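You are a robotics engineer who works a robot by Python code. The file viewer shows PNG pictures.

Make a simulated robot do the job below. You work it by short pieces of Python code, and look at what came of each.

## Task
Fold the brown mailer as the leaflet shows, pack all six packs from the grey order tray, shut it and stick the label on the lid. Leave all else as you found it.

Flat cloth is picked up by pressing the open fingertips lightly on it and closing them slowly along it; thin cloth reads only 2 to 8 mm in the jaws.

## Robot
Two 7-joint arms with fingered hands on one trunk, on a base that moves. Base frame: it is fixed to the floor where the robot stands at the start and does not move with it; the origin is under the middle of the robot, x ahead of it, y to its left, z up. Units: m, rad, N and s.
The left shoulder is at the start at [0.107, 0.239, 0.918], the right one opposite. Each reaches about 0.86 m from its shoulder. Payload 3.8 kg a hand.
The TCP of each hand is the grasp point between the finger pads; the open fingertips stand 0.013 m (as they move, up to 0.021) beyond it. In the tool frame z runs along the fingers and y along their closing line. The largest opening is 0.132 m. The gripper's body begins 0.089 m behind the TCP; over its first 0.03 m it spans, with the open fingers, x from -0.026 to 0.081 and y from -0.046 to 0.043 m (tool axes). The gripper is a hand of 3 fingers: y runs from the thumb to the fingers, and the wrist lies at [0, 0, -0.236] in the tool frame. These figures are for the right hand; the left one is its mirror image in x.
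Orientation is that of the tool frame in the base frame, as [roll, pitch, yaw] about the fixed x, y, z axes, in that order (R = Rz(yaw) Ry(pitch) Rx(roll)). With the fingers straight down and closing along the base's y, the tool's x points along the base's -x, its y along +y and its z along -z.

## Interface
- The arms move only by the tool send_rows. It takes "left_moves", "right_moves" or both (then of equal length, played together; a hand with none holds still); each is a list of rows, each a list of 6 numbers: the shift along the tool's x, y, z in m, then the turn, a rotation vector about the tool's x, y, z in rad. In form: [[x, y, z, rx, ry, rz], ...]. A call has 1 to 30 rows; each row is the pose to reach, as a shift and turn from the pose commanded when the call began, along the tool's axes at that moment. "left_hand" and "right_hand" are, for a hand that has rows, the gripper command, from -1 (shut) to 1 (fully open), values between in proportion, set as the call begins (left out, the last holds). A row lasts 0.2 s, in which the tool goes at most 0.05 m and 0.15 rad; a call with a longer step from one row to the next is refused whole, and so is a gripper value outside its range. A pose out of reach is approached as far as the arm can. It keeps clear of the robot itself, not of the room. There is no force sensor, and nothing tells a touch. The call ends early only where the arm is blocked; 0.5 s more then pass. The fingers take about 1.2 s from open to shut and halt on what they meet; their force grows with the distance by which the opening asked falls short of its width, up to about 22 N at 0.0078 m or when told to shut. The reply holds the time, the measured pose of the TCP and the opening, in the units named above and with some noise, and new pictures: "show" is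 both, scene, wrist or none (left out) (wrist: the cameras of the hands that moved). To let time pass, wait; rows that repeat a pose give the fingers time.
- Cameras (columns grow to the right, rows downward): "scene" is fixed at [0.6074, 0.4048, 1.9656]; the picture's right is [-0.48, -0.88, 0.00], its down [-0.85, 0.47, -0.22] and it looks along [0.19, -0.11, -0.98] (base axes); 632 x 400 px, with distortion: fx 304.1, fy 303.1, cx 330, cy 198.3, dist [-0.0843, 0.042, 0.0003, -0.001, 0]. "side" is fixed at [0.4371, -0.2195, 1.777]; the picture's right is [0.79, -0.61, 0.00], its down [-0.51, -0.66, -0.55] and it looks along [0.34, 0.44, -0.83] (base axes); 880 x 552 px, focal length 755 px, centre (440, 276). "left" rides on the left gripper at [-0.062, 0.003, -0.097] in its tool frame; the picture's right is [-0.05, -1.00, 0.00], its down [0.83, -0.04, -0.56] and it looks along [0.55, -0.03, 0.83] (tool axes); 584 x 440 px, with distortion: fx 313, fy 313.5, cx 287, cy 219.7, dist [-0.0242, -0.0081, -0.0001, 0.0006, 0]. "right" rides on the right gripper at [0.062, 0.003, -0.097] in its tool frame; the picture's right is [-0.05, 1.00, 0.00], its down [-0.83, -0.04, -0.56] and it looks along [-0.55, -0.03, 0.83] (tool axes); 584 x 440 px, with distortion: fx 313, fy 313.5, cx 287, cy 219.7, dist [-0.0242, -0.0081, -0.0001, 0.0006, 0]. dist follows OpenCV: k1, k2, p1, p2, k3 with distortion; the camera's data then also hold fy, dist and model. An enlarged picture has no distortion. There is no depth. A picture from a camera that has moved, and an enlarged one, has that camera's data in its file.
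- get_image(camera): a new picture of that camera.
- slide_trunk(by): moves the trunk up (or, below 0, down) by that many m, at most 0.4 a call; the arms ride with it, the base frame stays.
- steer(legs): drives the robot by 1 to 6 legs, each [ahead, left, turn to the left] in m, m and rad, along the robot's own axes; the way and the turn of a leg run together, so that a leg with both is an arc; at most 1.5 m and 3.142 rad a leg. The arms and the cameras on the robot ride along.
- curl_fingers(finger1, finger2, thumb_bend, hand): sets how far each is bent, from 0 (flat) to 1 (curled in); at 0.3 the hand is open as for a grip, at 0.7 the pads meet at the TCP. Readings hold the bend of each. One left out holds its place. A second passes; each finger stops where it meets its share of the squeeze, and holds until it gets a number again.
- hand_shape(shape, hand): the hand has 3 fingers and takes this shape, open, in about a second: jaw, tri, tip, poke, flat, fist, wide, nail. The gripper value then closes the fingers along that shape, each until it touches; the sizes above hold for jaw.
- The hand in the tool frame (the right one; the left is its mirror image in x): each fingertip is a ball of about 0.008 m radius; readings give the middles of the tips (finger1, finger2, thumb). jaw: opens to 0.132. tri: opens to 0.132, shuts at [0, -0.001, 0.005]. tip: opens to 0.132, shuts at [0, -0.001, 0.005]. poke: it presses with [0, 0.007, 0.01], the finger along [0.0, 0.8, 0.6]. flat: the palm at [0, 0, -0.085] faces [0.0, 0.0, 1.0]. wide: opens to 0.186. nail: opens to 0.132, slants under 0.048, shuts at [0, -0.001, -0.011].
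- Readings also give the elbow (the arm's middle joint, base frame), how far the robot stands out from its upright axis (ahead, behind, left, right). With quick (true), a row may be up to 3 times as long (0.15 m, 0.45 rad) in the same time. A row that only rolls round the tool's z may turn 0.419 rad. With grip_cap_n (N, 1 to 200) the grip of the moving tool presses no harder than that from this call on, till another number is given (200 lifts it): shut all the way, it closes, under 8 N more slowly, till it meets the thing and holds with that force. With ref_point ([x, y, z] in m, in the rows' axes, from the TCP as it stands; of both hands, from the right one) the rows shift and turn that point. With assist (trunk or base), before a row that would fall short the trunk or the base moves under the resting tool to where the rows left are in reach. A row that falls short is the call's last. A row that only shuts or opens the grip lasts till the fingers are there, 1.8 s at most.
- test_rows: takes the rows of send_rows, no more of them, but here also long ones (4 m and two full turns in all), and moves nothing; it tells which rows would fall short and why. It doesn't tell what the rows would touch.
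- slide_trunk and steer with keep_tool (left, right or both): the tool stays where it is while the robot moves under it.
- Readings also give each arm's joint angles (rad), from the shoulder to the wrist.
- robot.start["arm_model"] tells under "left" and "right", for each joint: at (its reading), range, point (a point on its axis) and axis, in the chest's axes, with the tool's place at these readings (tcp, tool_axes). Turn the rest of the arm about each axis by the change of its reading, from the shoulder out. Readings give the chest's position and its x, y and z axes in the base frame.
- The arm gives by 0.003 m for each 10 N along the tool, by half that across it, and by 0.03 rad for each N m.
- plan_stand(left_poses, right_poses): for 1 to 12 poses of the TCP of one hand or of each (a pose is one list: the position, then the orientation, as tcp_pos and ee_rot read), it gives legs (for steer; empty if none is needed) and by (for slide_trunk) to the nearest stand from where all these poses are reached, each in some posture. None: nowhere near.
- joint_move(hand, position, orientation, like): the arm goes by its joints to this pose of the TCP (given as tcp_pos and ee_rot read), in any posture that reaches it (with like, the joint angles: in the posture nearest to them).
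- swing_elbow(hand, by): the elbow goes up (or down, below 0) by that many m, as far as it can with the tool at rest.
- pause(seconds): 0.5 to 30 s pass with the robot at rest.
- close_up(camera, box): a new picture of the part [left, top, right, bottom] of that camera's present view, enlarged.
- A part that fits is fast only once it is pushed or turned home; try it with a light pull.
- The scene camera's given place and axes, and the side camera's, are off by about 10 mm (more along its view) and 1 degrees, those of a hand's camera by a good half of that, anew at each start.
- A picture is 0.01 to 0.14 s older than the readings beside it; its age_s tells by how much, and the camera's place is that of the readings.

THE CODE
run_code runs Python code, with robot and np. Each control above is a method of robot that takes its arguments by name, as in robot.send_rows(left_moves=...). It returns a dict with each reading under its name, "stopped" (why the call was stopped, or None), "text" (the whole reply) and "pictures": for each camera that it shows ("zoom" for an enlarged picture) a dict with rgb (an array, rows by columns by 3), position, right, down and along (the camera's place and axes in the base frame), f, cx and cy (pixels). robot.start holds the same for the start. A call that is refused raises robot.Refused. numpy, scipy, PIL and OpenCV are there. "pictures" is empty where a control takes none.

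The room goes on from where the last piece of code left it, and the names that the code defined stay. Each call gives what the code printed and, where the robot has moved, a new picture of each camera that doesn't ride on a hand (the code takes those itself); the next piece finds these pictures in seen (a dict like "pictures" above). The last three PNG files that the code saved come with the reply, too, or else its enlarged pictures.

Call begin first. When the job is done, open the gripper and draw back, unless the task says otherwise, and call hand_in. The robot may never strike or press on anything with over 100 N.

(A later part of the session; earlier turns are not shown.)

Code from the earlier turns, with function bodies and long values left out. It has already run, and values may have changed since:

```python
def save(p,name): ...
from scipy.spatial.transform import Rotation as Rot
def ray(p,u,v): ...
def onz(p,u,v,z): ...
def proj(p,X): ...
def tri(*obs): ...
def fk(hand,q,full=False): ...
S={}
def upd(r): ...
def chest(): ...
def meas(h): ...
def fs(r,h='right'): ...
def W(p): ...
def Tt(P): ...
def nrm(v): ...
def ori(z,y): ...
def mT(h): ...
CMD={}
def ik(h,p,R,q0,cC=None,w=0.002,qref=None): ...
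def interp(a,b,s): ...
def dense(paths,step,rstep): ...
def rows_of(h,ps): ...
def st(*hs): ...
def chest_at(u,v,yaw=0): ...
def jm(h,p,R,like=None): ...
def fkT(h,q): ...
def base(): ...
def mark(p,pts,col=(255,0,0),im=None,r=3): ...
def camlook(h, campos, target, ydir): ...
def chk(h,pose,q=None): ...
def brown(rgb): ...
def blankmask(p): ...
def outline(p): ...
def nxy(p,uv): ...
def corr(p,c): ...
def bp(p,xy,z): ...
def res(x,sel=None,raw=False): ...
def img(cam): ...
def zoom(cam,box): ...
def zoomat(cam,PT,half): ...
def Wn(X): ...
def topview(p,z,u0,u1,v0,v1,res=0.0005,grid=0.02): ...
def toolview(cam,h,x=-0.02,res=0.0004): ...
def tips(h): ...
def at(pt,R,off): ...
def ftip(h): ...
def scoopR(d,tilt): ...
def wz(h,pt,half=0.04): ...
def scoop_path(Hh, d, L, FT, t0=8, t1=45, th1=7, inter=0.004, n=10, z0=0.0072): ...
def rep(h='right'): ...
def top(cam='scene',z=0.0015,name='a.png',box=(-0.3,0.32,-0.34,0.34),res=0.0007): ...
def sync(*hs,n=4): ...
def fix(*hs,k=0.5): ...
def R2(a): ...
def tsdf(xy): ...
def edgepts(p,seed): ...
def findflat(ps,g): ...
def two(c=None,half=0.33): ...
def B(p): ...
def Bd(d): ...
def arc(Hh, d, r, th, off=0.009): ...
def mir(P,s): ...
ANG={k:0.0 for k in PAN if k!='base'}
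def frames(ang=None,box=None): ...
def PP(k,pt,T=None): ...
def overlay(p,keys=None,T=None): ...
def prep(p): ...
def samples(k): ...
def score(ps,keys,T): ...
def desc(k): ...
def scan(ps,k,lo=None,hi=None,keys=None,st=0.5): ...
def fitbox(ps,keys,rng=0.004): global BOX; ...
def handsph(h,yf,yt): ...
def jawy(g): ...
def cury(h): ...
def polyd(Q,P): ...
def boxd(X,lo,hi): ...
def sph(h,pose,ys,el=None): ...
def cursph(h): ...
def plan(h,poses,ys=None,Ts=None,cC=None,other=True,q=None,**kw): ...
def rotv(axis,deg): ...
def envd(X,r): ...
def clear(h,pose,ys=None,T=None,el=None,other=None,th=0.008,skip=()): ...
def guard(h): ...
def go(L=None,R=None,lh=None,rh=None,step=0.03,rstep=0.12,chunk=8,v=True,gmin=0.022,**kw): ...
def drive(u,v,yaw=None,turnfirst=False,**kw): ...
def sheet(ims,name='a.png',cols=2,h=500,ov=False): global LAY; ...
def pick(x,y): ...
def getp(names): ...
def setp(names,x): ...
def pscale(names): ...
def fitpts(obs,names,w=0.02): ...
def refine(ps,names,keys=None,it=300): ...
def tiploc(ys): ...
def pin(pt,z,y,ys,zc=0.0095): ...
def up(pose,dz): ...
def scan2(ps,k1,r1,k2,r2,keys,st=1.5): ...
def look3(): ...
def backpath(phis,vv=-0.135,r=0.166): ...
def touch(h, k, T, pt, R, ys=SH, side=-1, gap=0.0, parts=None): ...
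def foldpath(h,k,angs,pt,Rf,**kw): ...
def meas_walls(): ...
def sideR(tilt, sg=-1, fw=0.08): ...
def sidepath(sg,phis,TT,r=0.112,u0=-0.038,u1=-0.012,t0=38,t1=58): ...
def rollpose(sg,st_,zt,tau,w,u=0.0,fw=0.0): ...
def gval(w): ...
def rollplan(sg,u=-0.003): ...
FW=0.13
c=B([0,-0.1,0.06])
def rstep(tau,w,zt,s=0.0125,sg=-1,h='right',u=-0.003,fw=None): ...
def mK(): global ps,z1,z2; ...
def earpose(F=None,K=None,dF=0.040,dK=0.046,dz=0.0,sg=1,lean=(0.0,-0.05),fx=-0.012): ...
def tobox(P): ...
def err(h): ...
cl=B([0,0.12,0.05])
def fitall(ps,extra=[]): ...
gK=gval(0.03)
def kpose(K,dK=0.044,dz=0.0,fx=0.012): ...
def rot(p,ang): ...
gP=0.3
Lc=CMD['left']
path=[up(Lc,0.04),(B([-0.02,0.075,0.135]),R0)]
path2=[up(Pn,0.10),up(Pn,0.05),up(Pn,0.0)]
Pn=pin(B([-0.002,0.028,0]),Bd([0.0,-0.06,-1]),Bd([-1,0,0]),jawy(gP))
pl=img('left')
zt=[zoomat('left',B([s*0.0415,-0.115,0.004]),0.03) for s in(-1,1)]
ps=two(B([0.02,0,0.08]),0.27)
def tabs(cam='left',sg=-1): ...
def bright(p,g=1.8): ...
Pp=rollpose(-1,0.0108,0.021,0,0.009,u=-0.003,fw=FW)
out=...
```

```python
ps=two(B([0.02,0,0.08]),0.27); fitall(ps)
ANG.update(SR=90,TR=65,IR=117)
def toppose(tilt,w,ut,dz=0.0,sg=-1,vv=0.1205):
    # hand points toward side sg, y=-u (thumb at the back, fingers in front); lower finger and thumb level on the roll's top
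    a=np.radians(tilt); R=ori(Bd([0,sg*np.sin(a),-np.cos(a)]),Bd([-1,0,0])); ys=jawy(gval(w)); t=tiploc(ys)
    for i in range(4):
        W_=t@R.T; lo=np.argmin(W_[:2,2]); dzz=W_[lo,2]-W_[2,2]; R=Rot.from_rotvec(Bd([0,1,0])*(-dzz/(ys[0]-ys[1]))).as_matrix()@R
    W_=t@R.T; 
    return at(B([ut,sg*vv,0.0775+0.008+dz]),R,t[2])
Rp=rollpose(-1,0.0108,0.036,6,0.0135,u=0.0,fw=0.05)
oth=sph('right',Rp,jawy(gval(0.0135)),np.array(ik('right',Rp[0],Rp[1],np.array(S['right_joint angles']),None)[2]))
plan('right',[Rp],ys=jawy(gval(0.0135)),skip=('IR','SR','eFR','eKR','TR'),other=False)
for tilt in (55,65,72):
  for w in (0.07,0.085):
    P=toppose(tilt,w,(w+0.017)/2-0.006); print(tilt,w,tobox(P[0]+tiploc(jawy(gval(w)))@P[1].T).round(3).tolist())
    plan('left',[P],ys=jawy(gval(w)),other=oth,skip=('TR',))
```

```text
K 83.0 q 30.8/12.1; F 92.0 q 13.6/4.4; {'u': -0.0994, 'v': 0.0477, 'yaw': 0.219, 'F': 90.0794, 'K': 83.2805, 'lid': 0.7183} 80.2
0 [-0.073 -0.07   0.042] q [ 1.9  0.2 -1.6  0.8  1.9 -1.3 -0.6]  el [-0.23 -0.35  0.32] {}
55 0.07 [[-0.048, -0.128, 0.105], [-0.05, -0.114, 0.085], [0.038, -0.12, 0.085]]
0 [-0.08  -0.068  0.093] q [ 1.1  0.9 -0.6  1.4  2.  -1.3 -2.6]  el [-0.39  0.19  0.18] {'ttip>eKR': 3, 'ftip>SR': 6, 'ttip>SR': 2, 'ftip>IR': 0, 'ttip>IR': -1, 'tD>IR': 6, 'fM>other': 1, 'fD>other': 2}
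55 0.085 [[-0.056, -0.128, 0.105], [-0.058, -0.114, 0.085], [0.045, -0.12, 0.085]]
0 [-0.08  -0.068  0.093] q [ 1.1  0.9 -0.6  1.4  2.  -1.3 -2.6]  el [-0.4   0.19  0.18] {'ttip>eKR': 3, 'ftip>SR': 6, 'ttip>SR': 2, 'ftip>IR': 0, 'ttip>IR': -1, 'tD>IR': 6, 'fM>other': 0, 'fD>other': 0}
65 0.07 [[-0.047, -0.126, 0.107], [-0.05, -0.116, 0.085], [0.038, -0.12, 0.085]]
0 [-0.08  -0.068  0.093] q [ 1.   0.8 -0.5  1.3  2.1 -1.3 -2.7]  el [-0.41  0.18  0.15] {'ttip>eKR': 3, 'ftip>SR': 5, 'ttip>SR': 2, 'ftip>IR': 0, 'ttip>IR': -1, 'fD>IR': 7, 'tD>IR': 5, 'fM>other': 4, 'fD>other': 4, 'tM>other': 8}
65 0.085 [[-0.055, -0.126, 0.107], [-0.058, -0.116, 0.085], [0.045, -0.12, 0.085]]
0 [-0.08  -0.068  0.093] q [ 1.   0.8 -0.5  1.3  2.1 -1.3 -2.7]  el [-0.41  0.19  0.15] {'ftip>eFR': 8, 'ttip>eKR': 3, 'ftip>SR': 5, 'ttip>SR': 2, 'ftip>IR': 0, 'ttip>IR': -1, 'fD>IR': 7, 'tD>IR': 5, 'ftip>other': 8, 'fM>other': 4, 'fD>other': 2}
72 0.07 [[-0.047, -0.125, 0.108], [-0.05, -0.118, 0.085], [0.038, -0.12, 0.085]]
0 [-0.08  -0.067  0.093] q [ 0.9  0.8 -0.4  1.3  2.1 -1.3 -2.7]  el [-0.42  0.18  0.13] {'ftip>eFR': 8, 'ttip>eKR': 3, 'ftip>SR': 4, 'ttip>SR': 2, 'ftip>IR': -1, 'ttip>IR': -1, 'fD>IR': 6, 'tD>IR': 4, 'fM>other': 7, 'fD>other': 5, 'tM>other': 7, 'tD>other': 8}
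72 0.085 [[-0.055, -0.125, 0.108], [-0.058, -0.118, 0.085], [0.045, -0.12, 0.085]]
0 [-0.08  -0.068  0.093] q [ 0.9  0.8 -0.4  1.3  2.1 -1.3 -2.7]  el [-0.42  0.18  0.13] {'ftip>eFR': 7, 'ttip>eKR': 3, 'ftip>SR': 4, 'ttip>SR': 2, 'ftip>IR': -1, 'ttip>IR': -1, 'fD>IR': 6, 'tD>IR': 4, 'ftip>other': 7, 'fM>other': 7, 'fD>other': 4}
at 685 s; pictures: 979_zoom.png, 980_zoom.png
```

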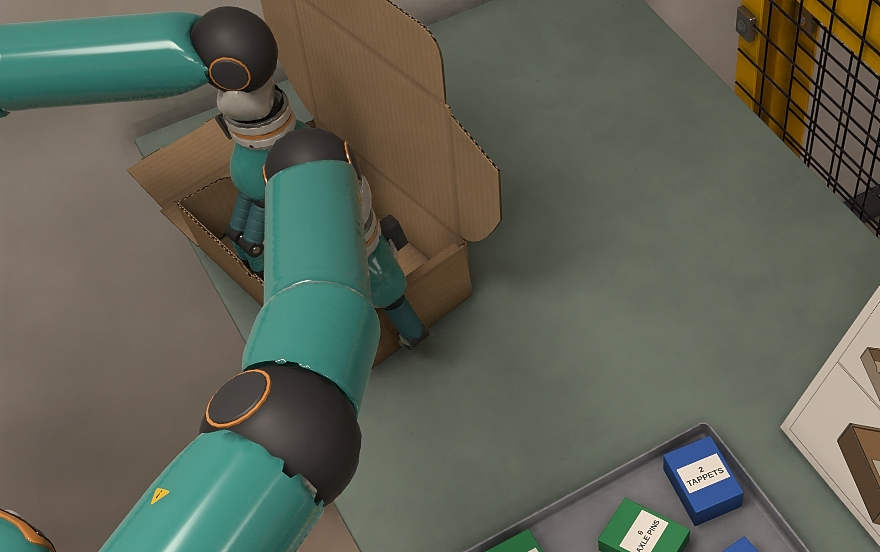

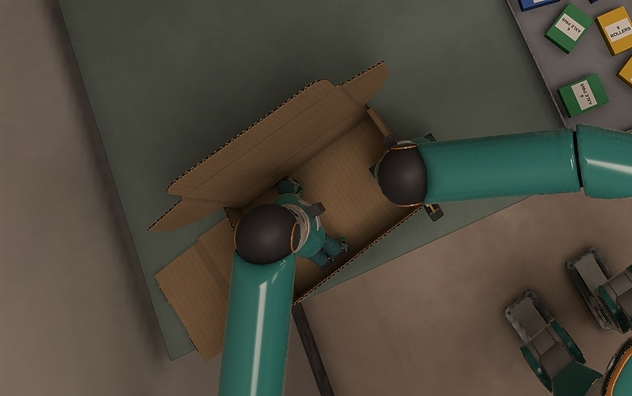

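```python
rstep(0,0.019,0.013,s=0.0108,u=-0.003,fw=FW)
rstep(4,0.0192,0.038,s=0.0108,u=-0.002,fw=0.07)
Lc=CMD['left']
go(L=up(Lc,0.01),step=0.004); go(L=up(Lc,0.105),step=0.03)
ps=two(B([0.02,0,0.08]),0.27); fitall(ps)
def kpose2(K,dK=0.044,dz=0.0):
    T=frames({**ANG,'K':K}); pk=PP('eKL',[0.1465,0.122+dK,0],T)+[0,0,0.008+dz]
    return at(pk,ori(Bd([0.06,-0.06,-1]),Bd([-1,0,0])),[0,jawy(gK)[1],0.004])
K0=ANG['K']
plan('left',[kpose2(K0,dz=0.025),kpose2(K0)],ys=jawy(gK)); plan('left',[kpose2(90)],ys=jawy(gK),Ts=[frames({**ANG,'K':90})])
go(L=kpose2(K0,dz=0.025),lh=gK,step=0.02); go(L=kpose2(K0,dz=0.008),step=0.01)
pl=img('left'); zl=[zoomat('side',cl,0.12),zoomat('scene',cl,0.12)]
scan(zl+[pl],'eFL',76,108,keys=['eFL']); scan(zl+[pl],'eKL',72,100,keys=['eKL'])
print(tobox(tips('left')), tobox(PP('eKL',[0.1465,0.166,0])))
sheet(zl+[pl,pl['rgb']],h=520,ov=True)
```

```text
R p [-0.0787 -0.0669  0.0167] err [-1.2814  0.1727 -0.2666] rerr [-0.001 -0.004 -0.005] w 0.0205 q [1.918, 0.099, -1.651, 0.805, 1.777, -1.267, -0.534] elb [-0.24 -0.34  0.31]
R p [-0.0768 -0.0679  0.0422] err [-0.6394 -0.9167 -1.078 ] rerr [-0.002 -0.003 -0.001] w 0.0184 q [1.927, 0.134, -1.606, 0.777, 1.861, -1.295, -0.614] elb [-0.23 -0.35  0.32]
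L p [-0.1091  0.0831  0.0218] err [1.1632 1.7669 0.441 ] rerr [ 0.004 -0.004  0.001] w 0.0875 q [1.316, 1.052, -0.991, 1.436, 1.499, -1.569, -2.464] elb [-0.39  0.2   0.26]
L p [-0.1094  0.0828  0.1162] err [ 0.8904  1.442  -0.159 ] rerr [ 0.001 -0.002  0.   ] w 0.0875 q [1.452, 1.091, -0.925, 1.433, 1.581, -1.744, -2.449] elb [-0.38  0.2   0.3 ]
K 83.0 q 23.7/10.8; F 91.0 q 14.3/5.1; {'u': -0.0984, 'v': 0.0505, 'yaw': 0.2316, 'F': 89.8226, 'K': 84.4343, 'lid': -1.0426} 87.2
0 [-0.111  0.18   0.108] q [ 1.4  1.2 -0.9  1.3  1.6 -1.7 -2.7]  el [-0.42  0.23  0.3 ] {}
1 [-0.111  0.18   0.083] q [ 1.3  1.2 -0.9  1.4  1.5 -1.6 -2.7]  el [-0.42  0.23  0.29] {'ttip>eKL': -1}
0 [-0.117  0.179  0.08 ] q [ 1.3  1.2 -0.9  1.4  1.5 -1.6 -2.6]  el [-0.43  0.24  0.29] {'ftip>eFL': 3, 'fD>eFL': 6, 'ttip>eKL': -1}
L p [-0.1088  0.1814  0.1067] err [ 2.0956  1.3135 -1.7477] rerr [-0.002 -0.002 -0.005] w 0.0311 q [1.375, 1.225, -0.909, 1.33, 1.559, -1.642, -2.676] elb [-0.42  0.23  0.3 ]
L p [-0.1098  0.1825  0.0902] err [ 1.1034  2.3311 -1.2477] rerr [ 0.002 -0.001 -0.004] w 0.0296 q [1.344, 1.223, -0.911, 1.346, 1.548, -1.614, -2.67] elb [-0.42  0.23  0.29]
eFL 92.5 q 9.1/3.5; eKL 83.5 q 8.6/2.9; [[-0.0031  0.1427  0.0833]
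 [-0.003   0.1181  0.085 ]
 [ 0.0434  0.131   0.0876]] [[0.0416 0.127  0.0729]]
at 694 s; pictures: scene, side, a.png
```

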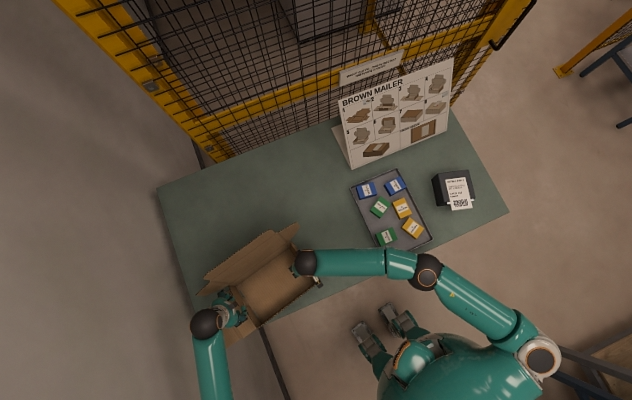

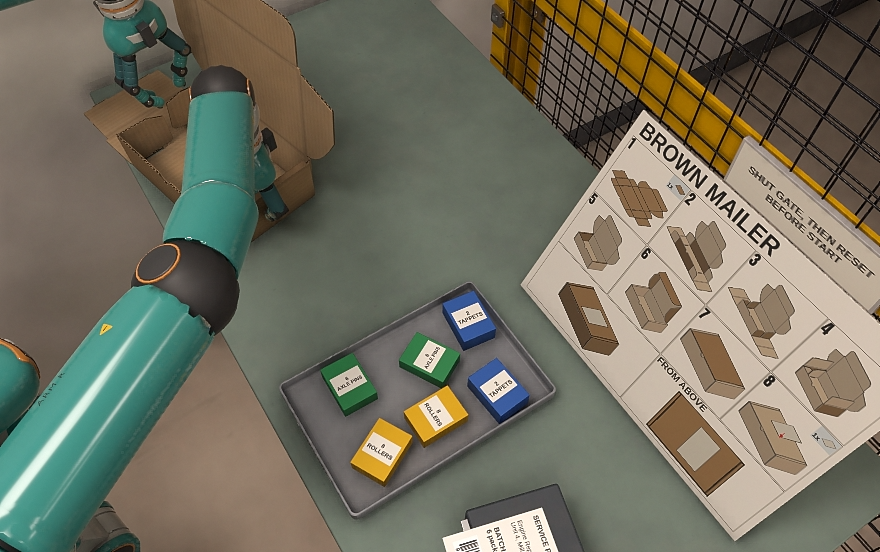

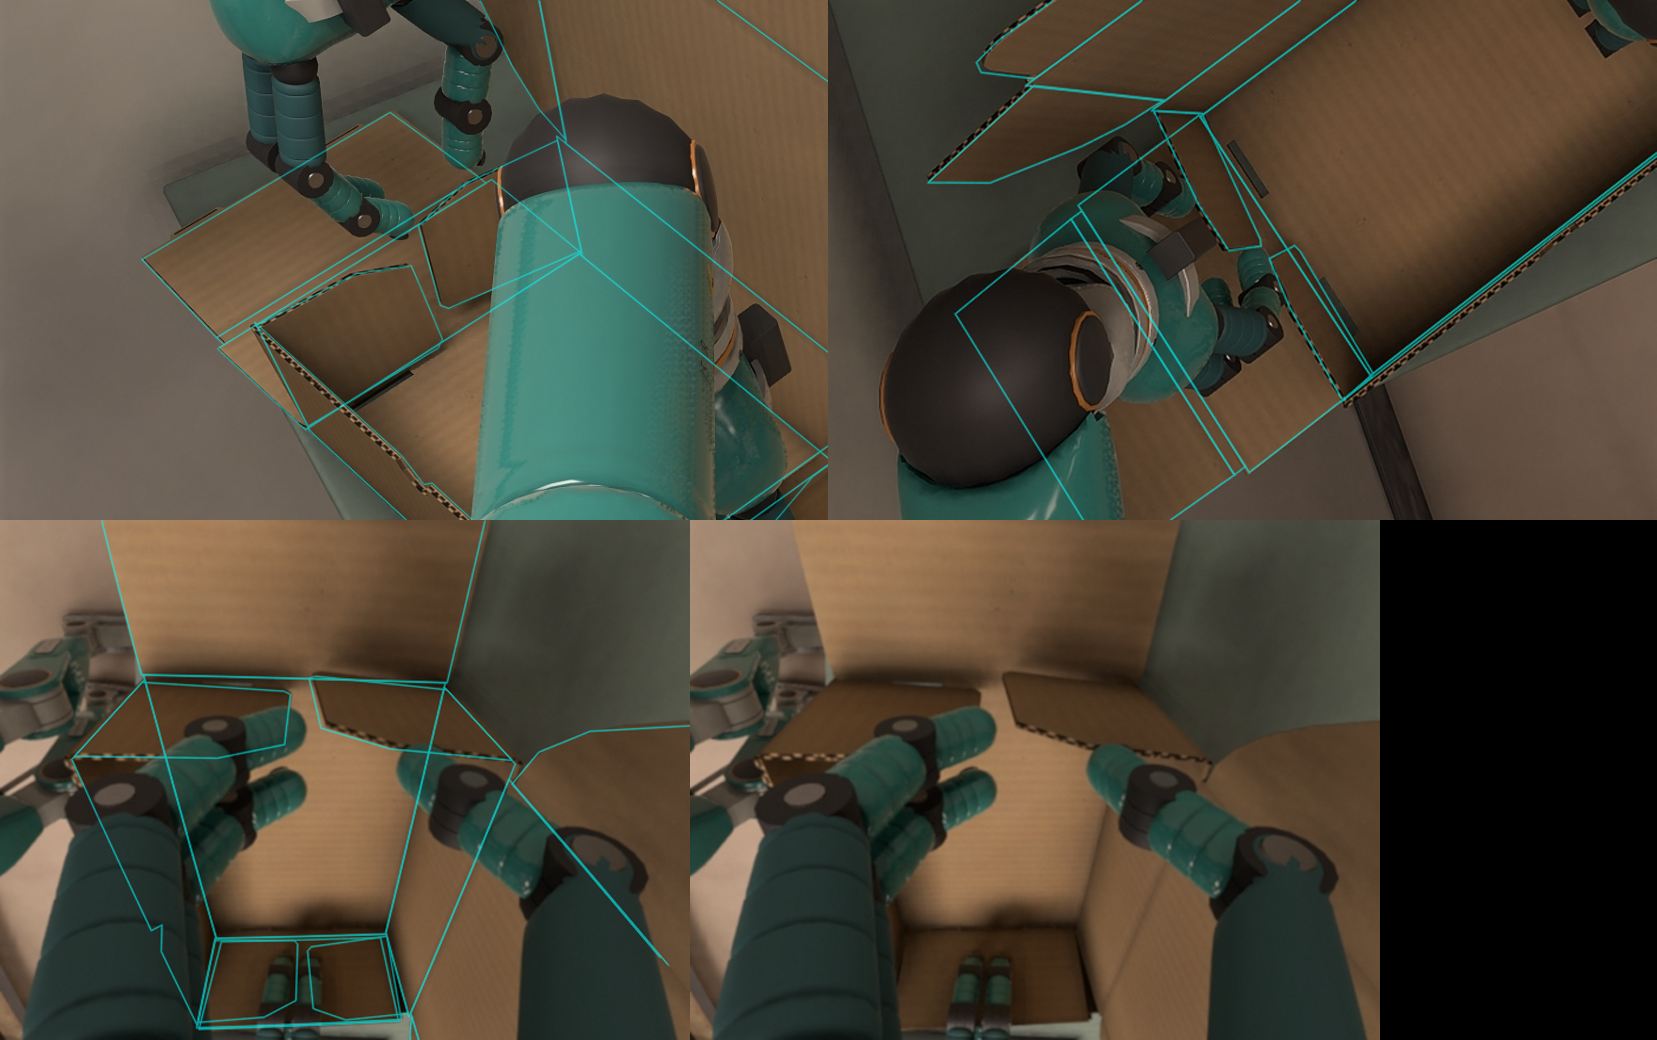

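```python
off=Bd([0,-0.0015,0]); K0=83.8
go(L=[up(kpose2(K0,dz=0.003),off),up(kpose2(K0,dz=0.0),off)]+[up(kpose2(k,dz=-0.0005),off) for k in (86,88,90)],step=0.0015)
ps=two(B([0.02,0,0.08]),0.27); fitall(ps)
go(L=up(CMD['left'],0.008),step=0.002); go(L=up(CMD['left'],0.03),step=0.02)
ps=two(B([0.02,0,0.08]),0.27); pl=img('left'); fitall(ps,[pl]); print(tobox(tips('right')))
sheet(ps+[pl,img('right')],h=500,ov=True)
```

```text
L p [-0.1167  0.1756  0.0805] err [0.2601 0.4344 1.4466] rerr [ 0.001 -0.005 -0.002] w 0.0287 q [1.312, 1.236, -0.908, 1.398, 1.543, -1.588, -2.639] elb [-0.43  0.24  0.29]
K 91.0 q 26.3/6.8; F 90.0 q 18.5/6.6; {'u': -0.0977, 'v': 0.0498, 'yaw': 0.2317, 'F': 89.3123, 'K': 90.7987, 'lid': -0.9338} 87.7
L p [-0.116   0.1763  0.0864] err [ 1.005   1.1016 -0.6534] rerr [ 0.    -0.002 -0.004] w 0.0284 q [1.323, 1.234, -0.904, 1.388, 1.548, -1.604, -2.644] elb [-0.43  0.24  0.29]
L p [-0.1128  0.1771  0.1136] err [ 4.1494  1.8778 -3.4534] rerr [ 0.    -0.002 -0.004] w 0.0284 q [1.398, 1.25, -0.93, 1.368, 1.583, -1.642, -2.649] elb [-0.42  0.23  0.3 ]
K 90.5 q 27.4/7.3; F 89.5 q 18.2/5.9; {'u': -0.0976, 'v': 0.0496, 'yaw': 0.2288, 'F': 89.5239, 'K': 90.5397, 'lid': -0.9831} 96.3
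[[-0.0172 -0.1028  0.0388]
 [ 0.0071 -0.1021  0.0392]
 [-0.0053 -0.1342  0.0378]]
at 700 s; pictures: scene, side, a.png
```

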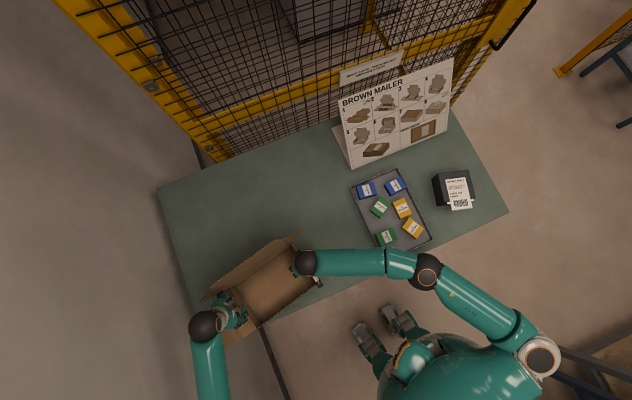

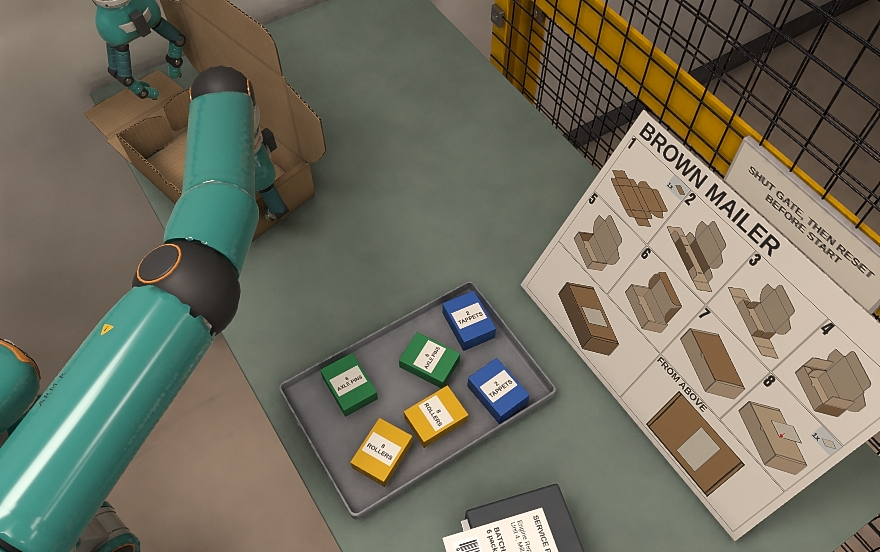

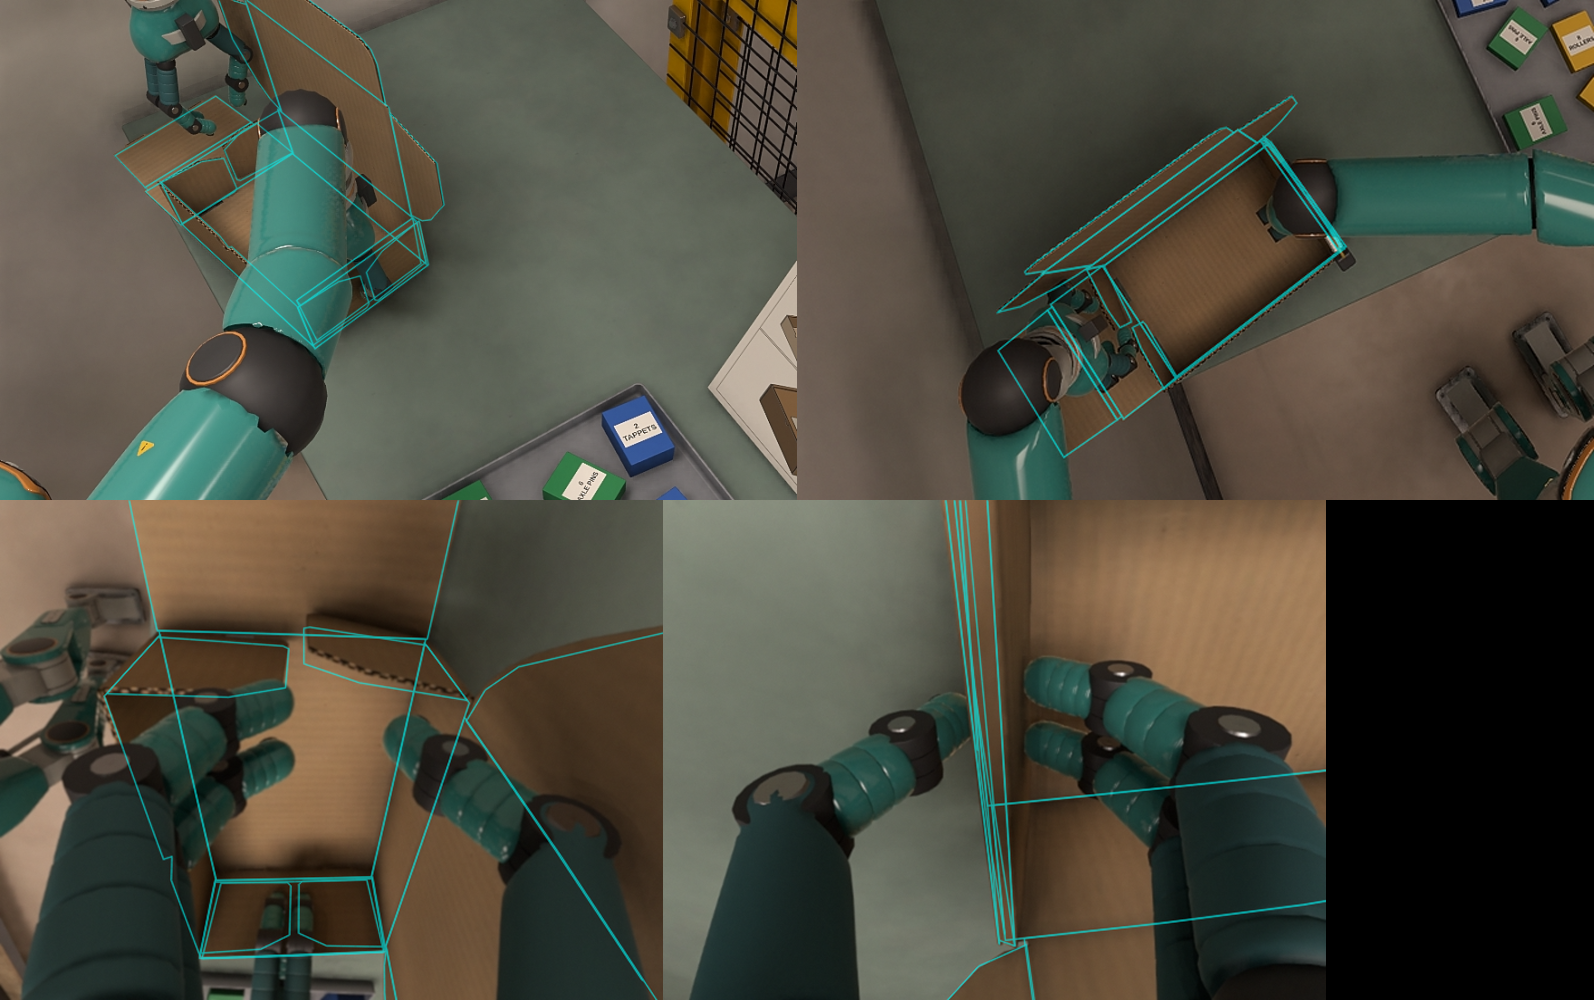

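```python
wT=0.08; gT=gval(wT)
PT=toppose(66,wT,0.037)
def shift(P,d): return up(P,Bd(d))
pathT=[shift(toppose(10,0.03,0.02),[0,0.21,0.05]),shift(toppose(35,0.03,0.02),[0,0.13,0.05]),shift(toppose(55,0.03,0.02),[0,0.105,0.03]),shift(PT,[-0.004,0.10,0.018])]
q=plan('left',dense({'left':pathT},0.04,0.25)['left'],ys=jawy(gK))
Rp=rollpose(-1,0.0108,0.036,6,0.0135,u=-0.003,fw=0.07)
oth=sph('right',Rp,jawy(gval(0.0135)),np.array(ik('right',Rp[0],Rp[1],np.array(S['right_joint angles']),None)[2]))
plan('left',[shift(PT,[-0.004,0.10,0.018]),shift(PT,[0,0.06,0.012]),shift(PT,[0,0.03,0.008]),shift(PT,[0,0.0,0.006]),PT,up(PT,-0.005)],ys=jawy(gT),other=oth,q=q,skip=('TR',))
```

```text
0 [-0.119  0.156  0.129] q [ 1.4  1.2 -0.9  1.3  1.7 -1.7 -2.6]  el [-0.41  0.23  0.31] {}
1 [-0.122  0.137  0.141] q [ 1.5  1.2 -0.9  1.3  1.7 -1.8 -2.6]  el [-0.41  0.22  0.31] {}
2 [-0.113  0.098  0.142] q [ 1.4  1.2 -0.8  1.2  1.9 -1.7 -2.6]  el [-0.4   0.22  0.29] {}
3 [-0.103  0.06   0.143] q [ 1.3  1.1 -0.8  1.2  2.  -1.7 -2.6]  el [-0.4   0.22  0.27] {}
4 [-0.101  0.049  0.133] q [ 1.2  1.1 -0.7  1.2  2.1 -1.6 -2.6]  el [-0.4   0.22  0.25] {}
5 [-0.098  0.037  0.123] q [ 1.1  1.1 -0.6  1.1  2.2 -1.5 -2.7]  el [-0.41  0.22  0.22] {}
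6 [-0.109  0.03   0.111] q [ 0.9  1.1 -0.5  1.3  2.3 -1.4 -2.8]  el [-0.45  0.23  0.19] {}
0 [-0.109  0.03   0.111] q [ 0.9  1.1 -0.5  1.3  2.3 -1.4 -2.8]  el [-0.45  0.23  0.19] {}
1 [-0.096 -0.008  0.105] q [ 1.   1.  -0.5  1.3  2.3 -1.3 -2.8]  el [-0.43  0.22  0.18] {}
2 [-0.089 -0.038  0.101] q [ 1.   1.  -0.6  1.3  2.2 -1.3 -2.7]  el [-0.42  0.21  0.17] {'ttip>other': 4, 'tD>other': 5}
3 [-0.082 -0.067  0.099] q [ 1.   0.9 -0.6  1.4  2.2 -1.2 -2.7]  el [-0.41  0.2   0.17] {'ftip>IR': 5, 'ttip>IR': 5, 'ftip>other': 2, 'fM>other': -1, 'fD>other': -3}
4 [-0.082 -0.067  0.093] q [ 1.   0.9 -0.6  1.4  2.2 -1.2 -2.7]  el [-0.41  0.2   0.17] {'ftip>eFR': 7, 'ttip>eKR': 8, 'ftip>SR': 5, 'ttip>SR': 2, 'ftip>IR': 0, 'ttip>IR': -1, 'fD>IR': 7, 'tD>IR': 5, 'ftip>other': 7, 'fM>other': 3, 'fD>other': 2}
5 [-0.082 -0.067  0.088] q [ 1.   0.9 -0.6  1.3  2.2 -1.2 -2.7]  el [-0.41  0.2   0.16] {'ftip>eFR': 3, 'ttip>eKR': 3, 'ftip>SR': 1, 'ttip>SR': -2, 'tD>SR': 7, 'ftip>IR': -5, 'ttip>IR': -5, 'fD>IR': 4, 'tD>IR': 1, 'fM>other': 6, 'fD>other': 6}
at 700 s; pictures: none, as the robot has not moved
```

```python
go(L=pathT,step=0.03,rstep=0.12)
go(L=shift(PT,[0,0.07,0.013]),lh=gT,step=0.02)
rstep(6,0.0135,0.040,s=0.0108,u=-0.003,fw=0.04); upd(robot.pause(seconds=0.5))
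print(tobox(tips('right')))
ps=two(B([0.02,0,0.08]),0.27); pl=img('left'); fitall(ps,[pl])
sheet(ps+[pl,img('right')]+[bright(t) for t in tabs()],h=440,ov=True,cols=2)
```

```text
L p [-0.1075  0.0308  0.1111] err [1.3921 1.1209 0.2799] rerr [-0.001 -0.004 -0.002] w 0.0284 q [0.946, 1.051, -0.499, 1.239, 2.307, -1.417, -2.834] elb [-0.44  0.22  0.19]
L p [-0.0956  0.0029  0.1032] err [ 2.5592  1.5576 -2.6201] rerr [ 0.003  0.001 -0.003] w 0.0789 q [0.962, 1.002, -0.517, 1.264, 2.265, -1.367, -2.798] elb [-0.43  0.22  0.18]
R p [-0.0731 -0.0686  0.0452] err [ 0.3537 -0.5439 -0.4212] rerr [ 0.003 -0.001  0.001] w 0.0109 q [1.918, 0.155, -1.573, 0.764, 1.885, -1.306, -0.663] elb [-0.23 -0.35  0.32]
[[-0.0148 -0.1038  0.0411]
 [ 0.0091 -0.1044  0.041 ]
 [-0.0025 -0.136   0.04  ]]
K 88.5 q 28.2/9.9; F 90.5 q 18.9/5.4; {'u': -0.0968, 'v': 0.0507, 'yaw': 0.2329, 'F': 89.739, 'K': 88.7421, 'lid': -1.2121} 101.4
at 706 s; pictures: scene, side, a.png
```

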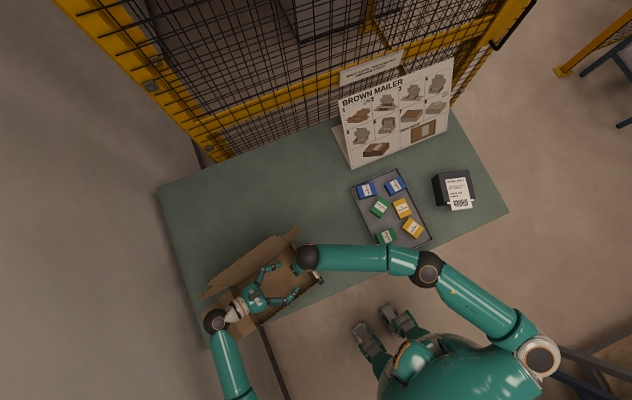

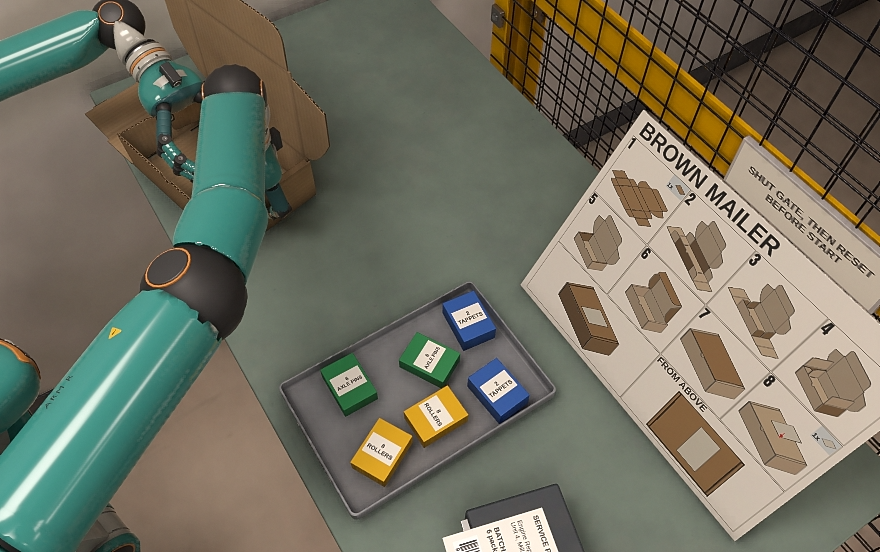

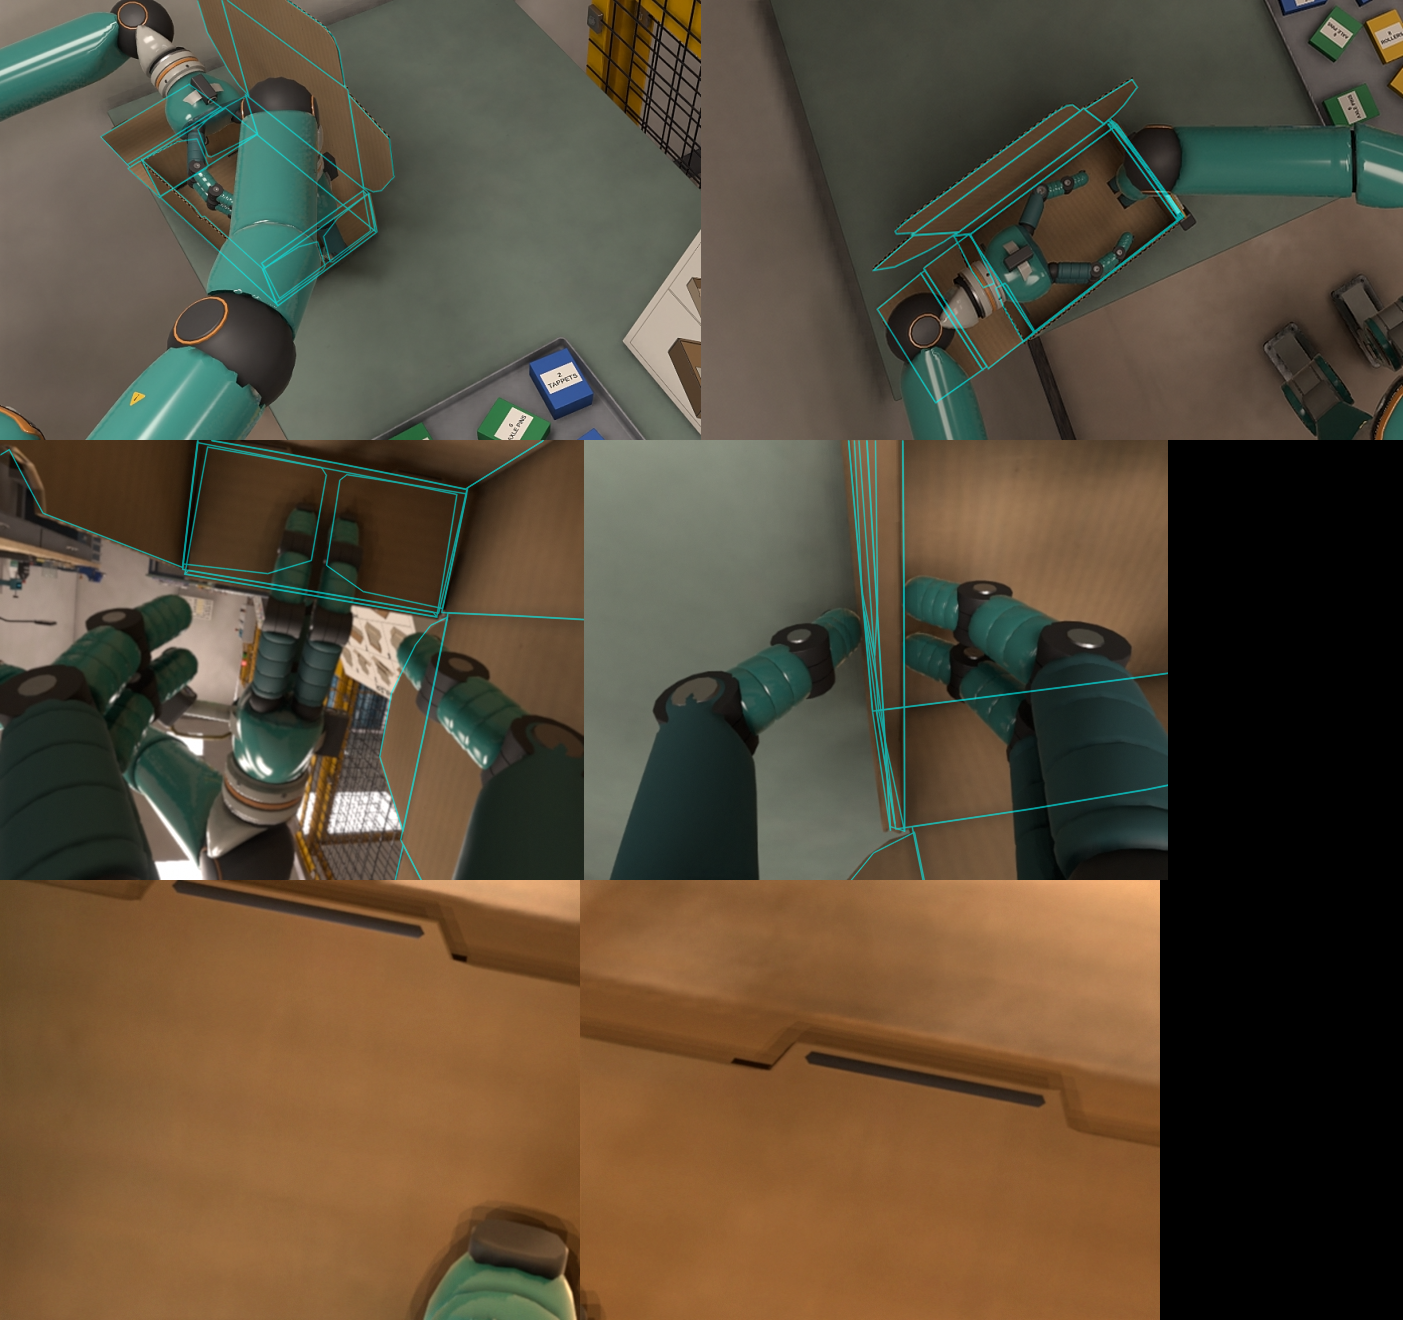

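```python
rstep(4,0.008,0.039,s=0.0098,u=-0.003,fw=0.04); upd(robot.pause(seconds=0.6)); st('right')
print(tobox(tips('right')))
PT=toppose(66,wT,0.037)
go(L=[shift(PT,[0,0.03,0.009]),shift(PT,[0,0.0,0.007])],step=0.008)
print(tobox(tips('left')))
pl=img('left'); tb=tabs()
sheet([pl,img('right')]+[bright(t) for t in tb]+[zoomat('side',c,0.13),zoomat('scene',c,0.13)],h=440,ov=False,cols=2)
```

```text
R p [-0.0736 -0.0684  0.0448] err [-1.8154  0.0019  0.9061] rerr [ 0.002  0.007 -0.001] w 0.0105 q [1.922, 0.11, -1.58, 0.691, 1.881, -1.344, -0.691] elb [-0.23 -0.34  0.32]
R p [-0.0734 -0.0685  0.0449] err [-1.5988 -0.18    1.0061] rerr [ 0.002  0.007 -0.001] w 0.0104 q [1.922, 0.112, -1.58, 0.691, 1.881, -1.344, -0.691] elb [-0.23 -0.34  0.32]
[[-0.0168 -0.11    0.0417]
 [ 0.0072 -0.1096  0.0427]
 [-0.0054 -0.1326  0.041 ]]
L p [-0.081  -0.067   0.0979] err [ 0.0306 -1.3479 -1.9201] rerr [0.002 0.001 0.002] w 0.0801 q [1.007, 0.93, -0.597, 1.358, 2.21, -1.21, -2.702] elb [-0.41  0.2   0.17]
[[-0.061  -0.1176  0.0903]
 [-0.0578 -0.1277  0.112 ]
 [ 0.0367 -0.121   0.0911]]
at 710 s; pictures: scene, side, a.png
```

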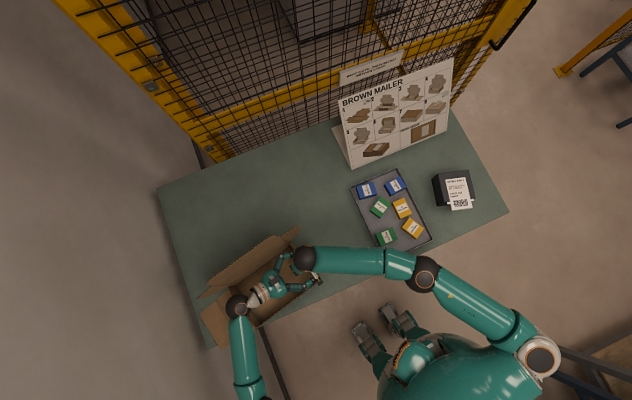

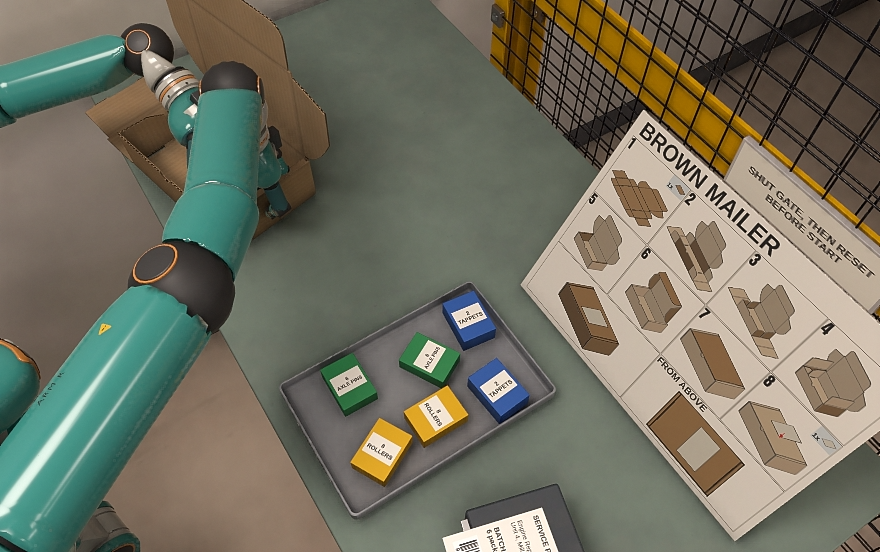

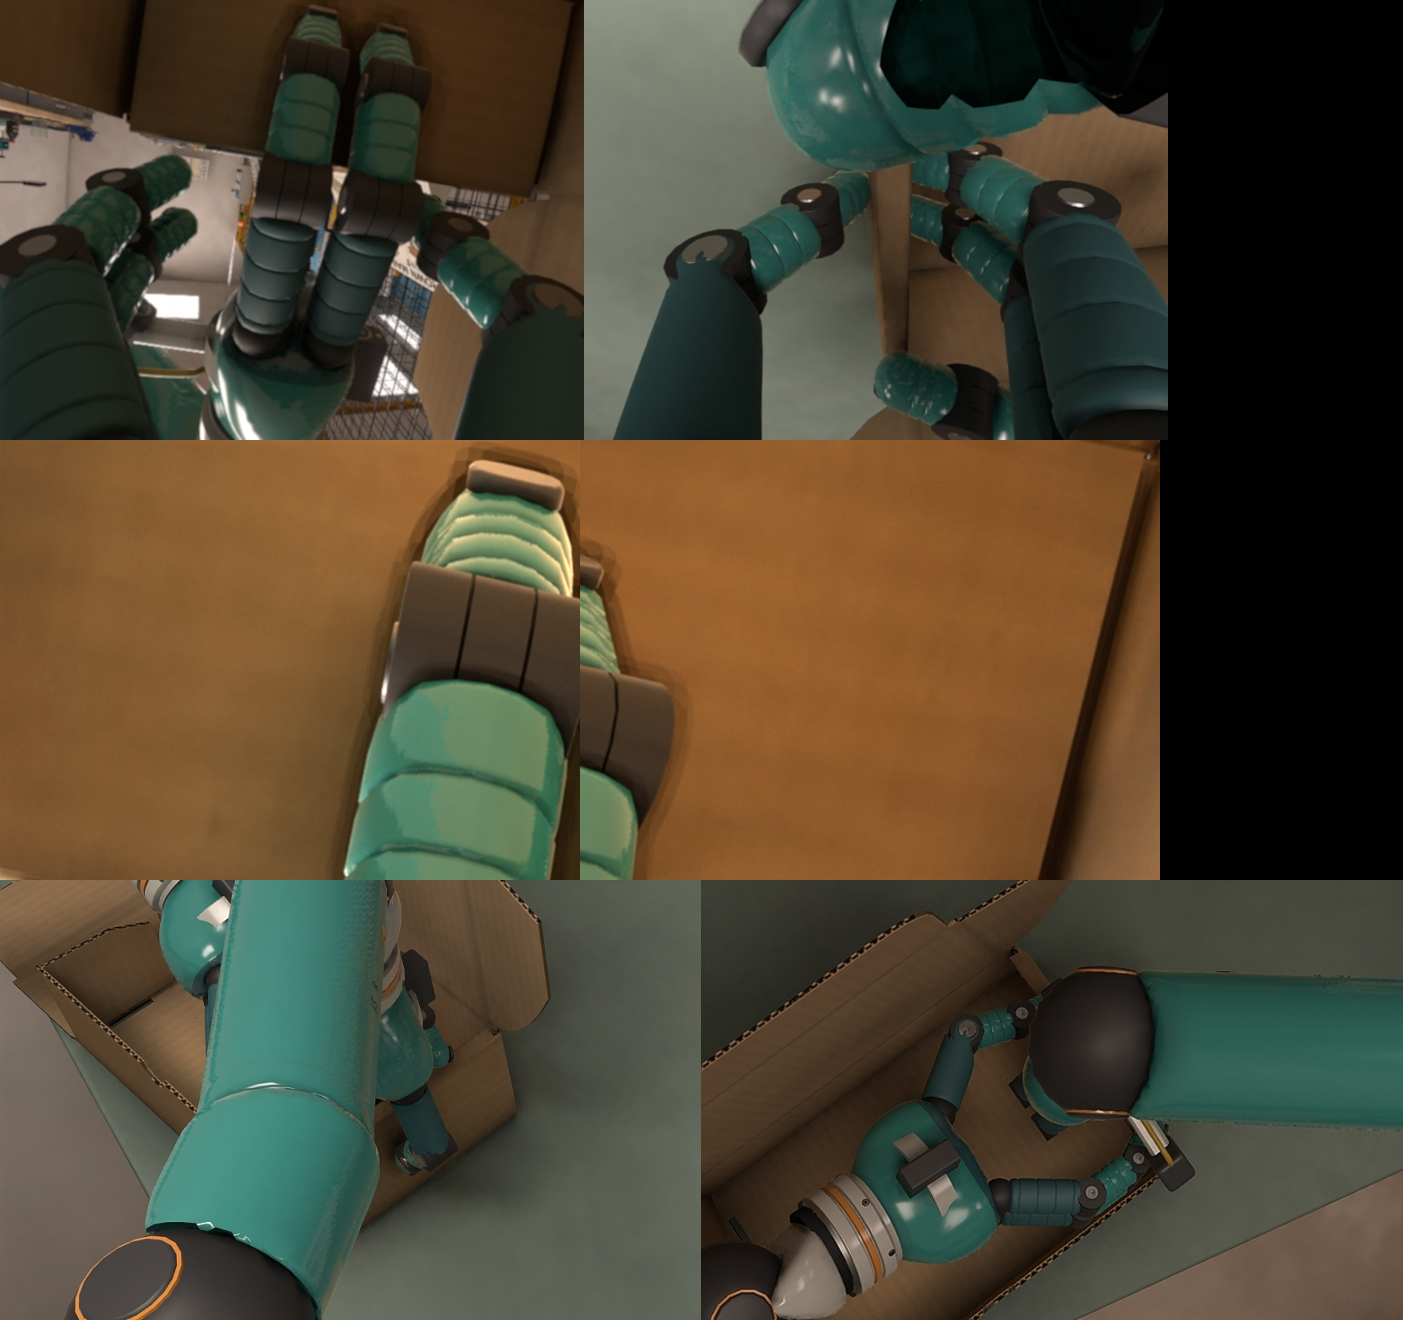

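```python
Rp=CMD['right']
for dz,dr in ((0.003,0),(0.0,-0.001),(-0.003,-0.003),(-0.006,-0.004)):
    go(L=up(PT,dz),R=up(Rp,dr),step=0.0015); print(tobox(tips('left'))[[0,2]].round(4).tolist())
pl=img('left')
sheet([pl,img('right')]+[zoomat('side',c,0.13),zoomat('scene',c,0.13)],h=440,ov=False,cols=2)
```

```text
L p [-0.0796 -0.0652  0.0943] err [ 1.3772  0.476  -1.5201] rerr [ 0.003 -0.     0.002] w 0.0801 q [1.005, 0.923, -0.597, 1.346, 2.208, -1.215, -2.712] elb [-0.41  0.2   0.17]
R p [-0.0734 -0.0684  0.0449] err [-1.6075 -0.0804  1.0061] rerr [ 0.002  0.005 -0.   ] w 0.0104 q [1.922, 0.11, -1.58, 0.691, 1.881, -1.344, -0.691] elb [-0.23 -0.34  0.32]
[[-0.0592, -0.1161, 0.0867], [0.0384, -0.1195, 0.0876]]
L p [-0.0773 -0.0654  0.0929] err [3.7033 0.2774 0.0799] rerr [ 0.002 -0.001  0.003] w 0.0802 q [1.002, 0.92, -0.595, 1.34, 2.206, -1.216, -2.719] elb [-0.41  0.2   0.17]
R p [-0.0734 -0.0686  0.0444] err [-1.5901 -0.2796  1.5061] rerr [ 0.002  0.005 -0.   ] w 0.008 q [1.922, 0.11, -1.58, 0.691, 1.881, -1.342, -0.691] elb [-0.23 -0.34  0.32]
[[-0.057, -0.1169, 0.0852], [0.0407, -0.1202, 0.0862]]
L p [-0.0798 -0.0649  0.0912] err [1.2516 0.7662 1.3799] rerr [-0.    -0.007  0.002] w 0.0808 q [0.995, 0.92, -0.592, 1.342, 2.206, -1.215, -2.726] elb [-0.41  0.2   0.17]
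R p [-0.0719 -0.0683  0.0421] err [-0.1132  0.05    1.2061] rerr [0.002 0.005 0.002] w 0.0091 q [1.916, 0.103, -1.578, 0.674, 1.881, -1.346, -0.7] elb [-0.23 -0.34  0.31]
[[-0.0593, -0.1158, 0.0833], [0.0395, -0.1201, 0.0841]]
L p [-0.0801 -0.0645  0.0899] err [0.9179 1.1386 3.0799] rerr [-0.001 -0.009 -0.   ] w 0.0806 q [0.993, 0.915, -0.59, 1.333, 2.206, -1.216, -2.735] elb [-0.41  0.2   0.17]
R p [-0.0722 -0.0685  0.0416] err [-0.3947 -0.1753  1.7061] rerr [ 0.002  0.005 -0.   ] w 0.0088 q [1.916, 0.106, -1.58, 0.682, 1.88, -1.34, -0.695] elb [-0.23 -0.34  0.31]
[[-0.0595, -0.1153, 0.0819], [0.0387, -0.1191, 0.0827]]
at 714 s; pictures: scene, side, a.png
```

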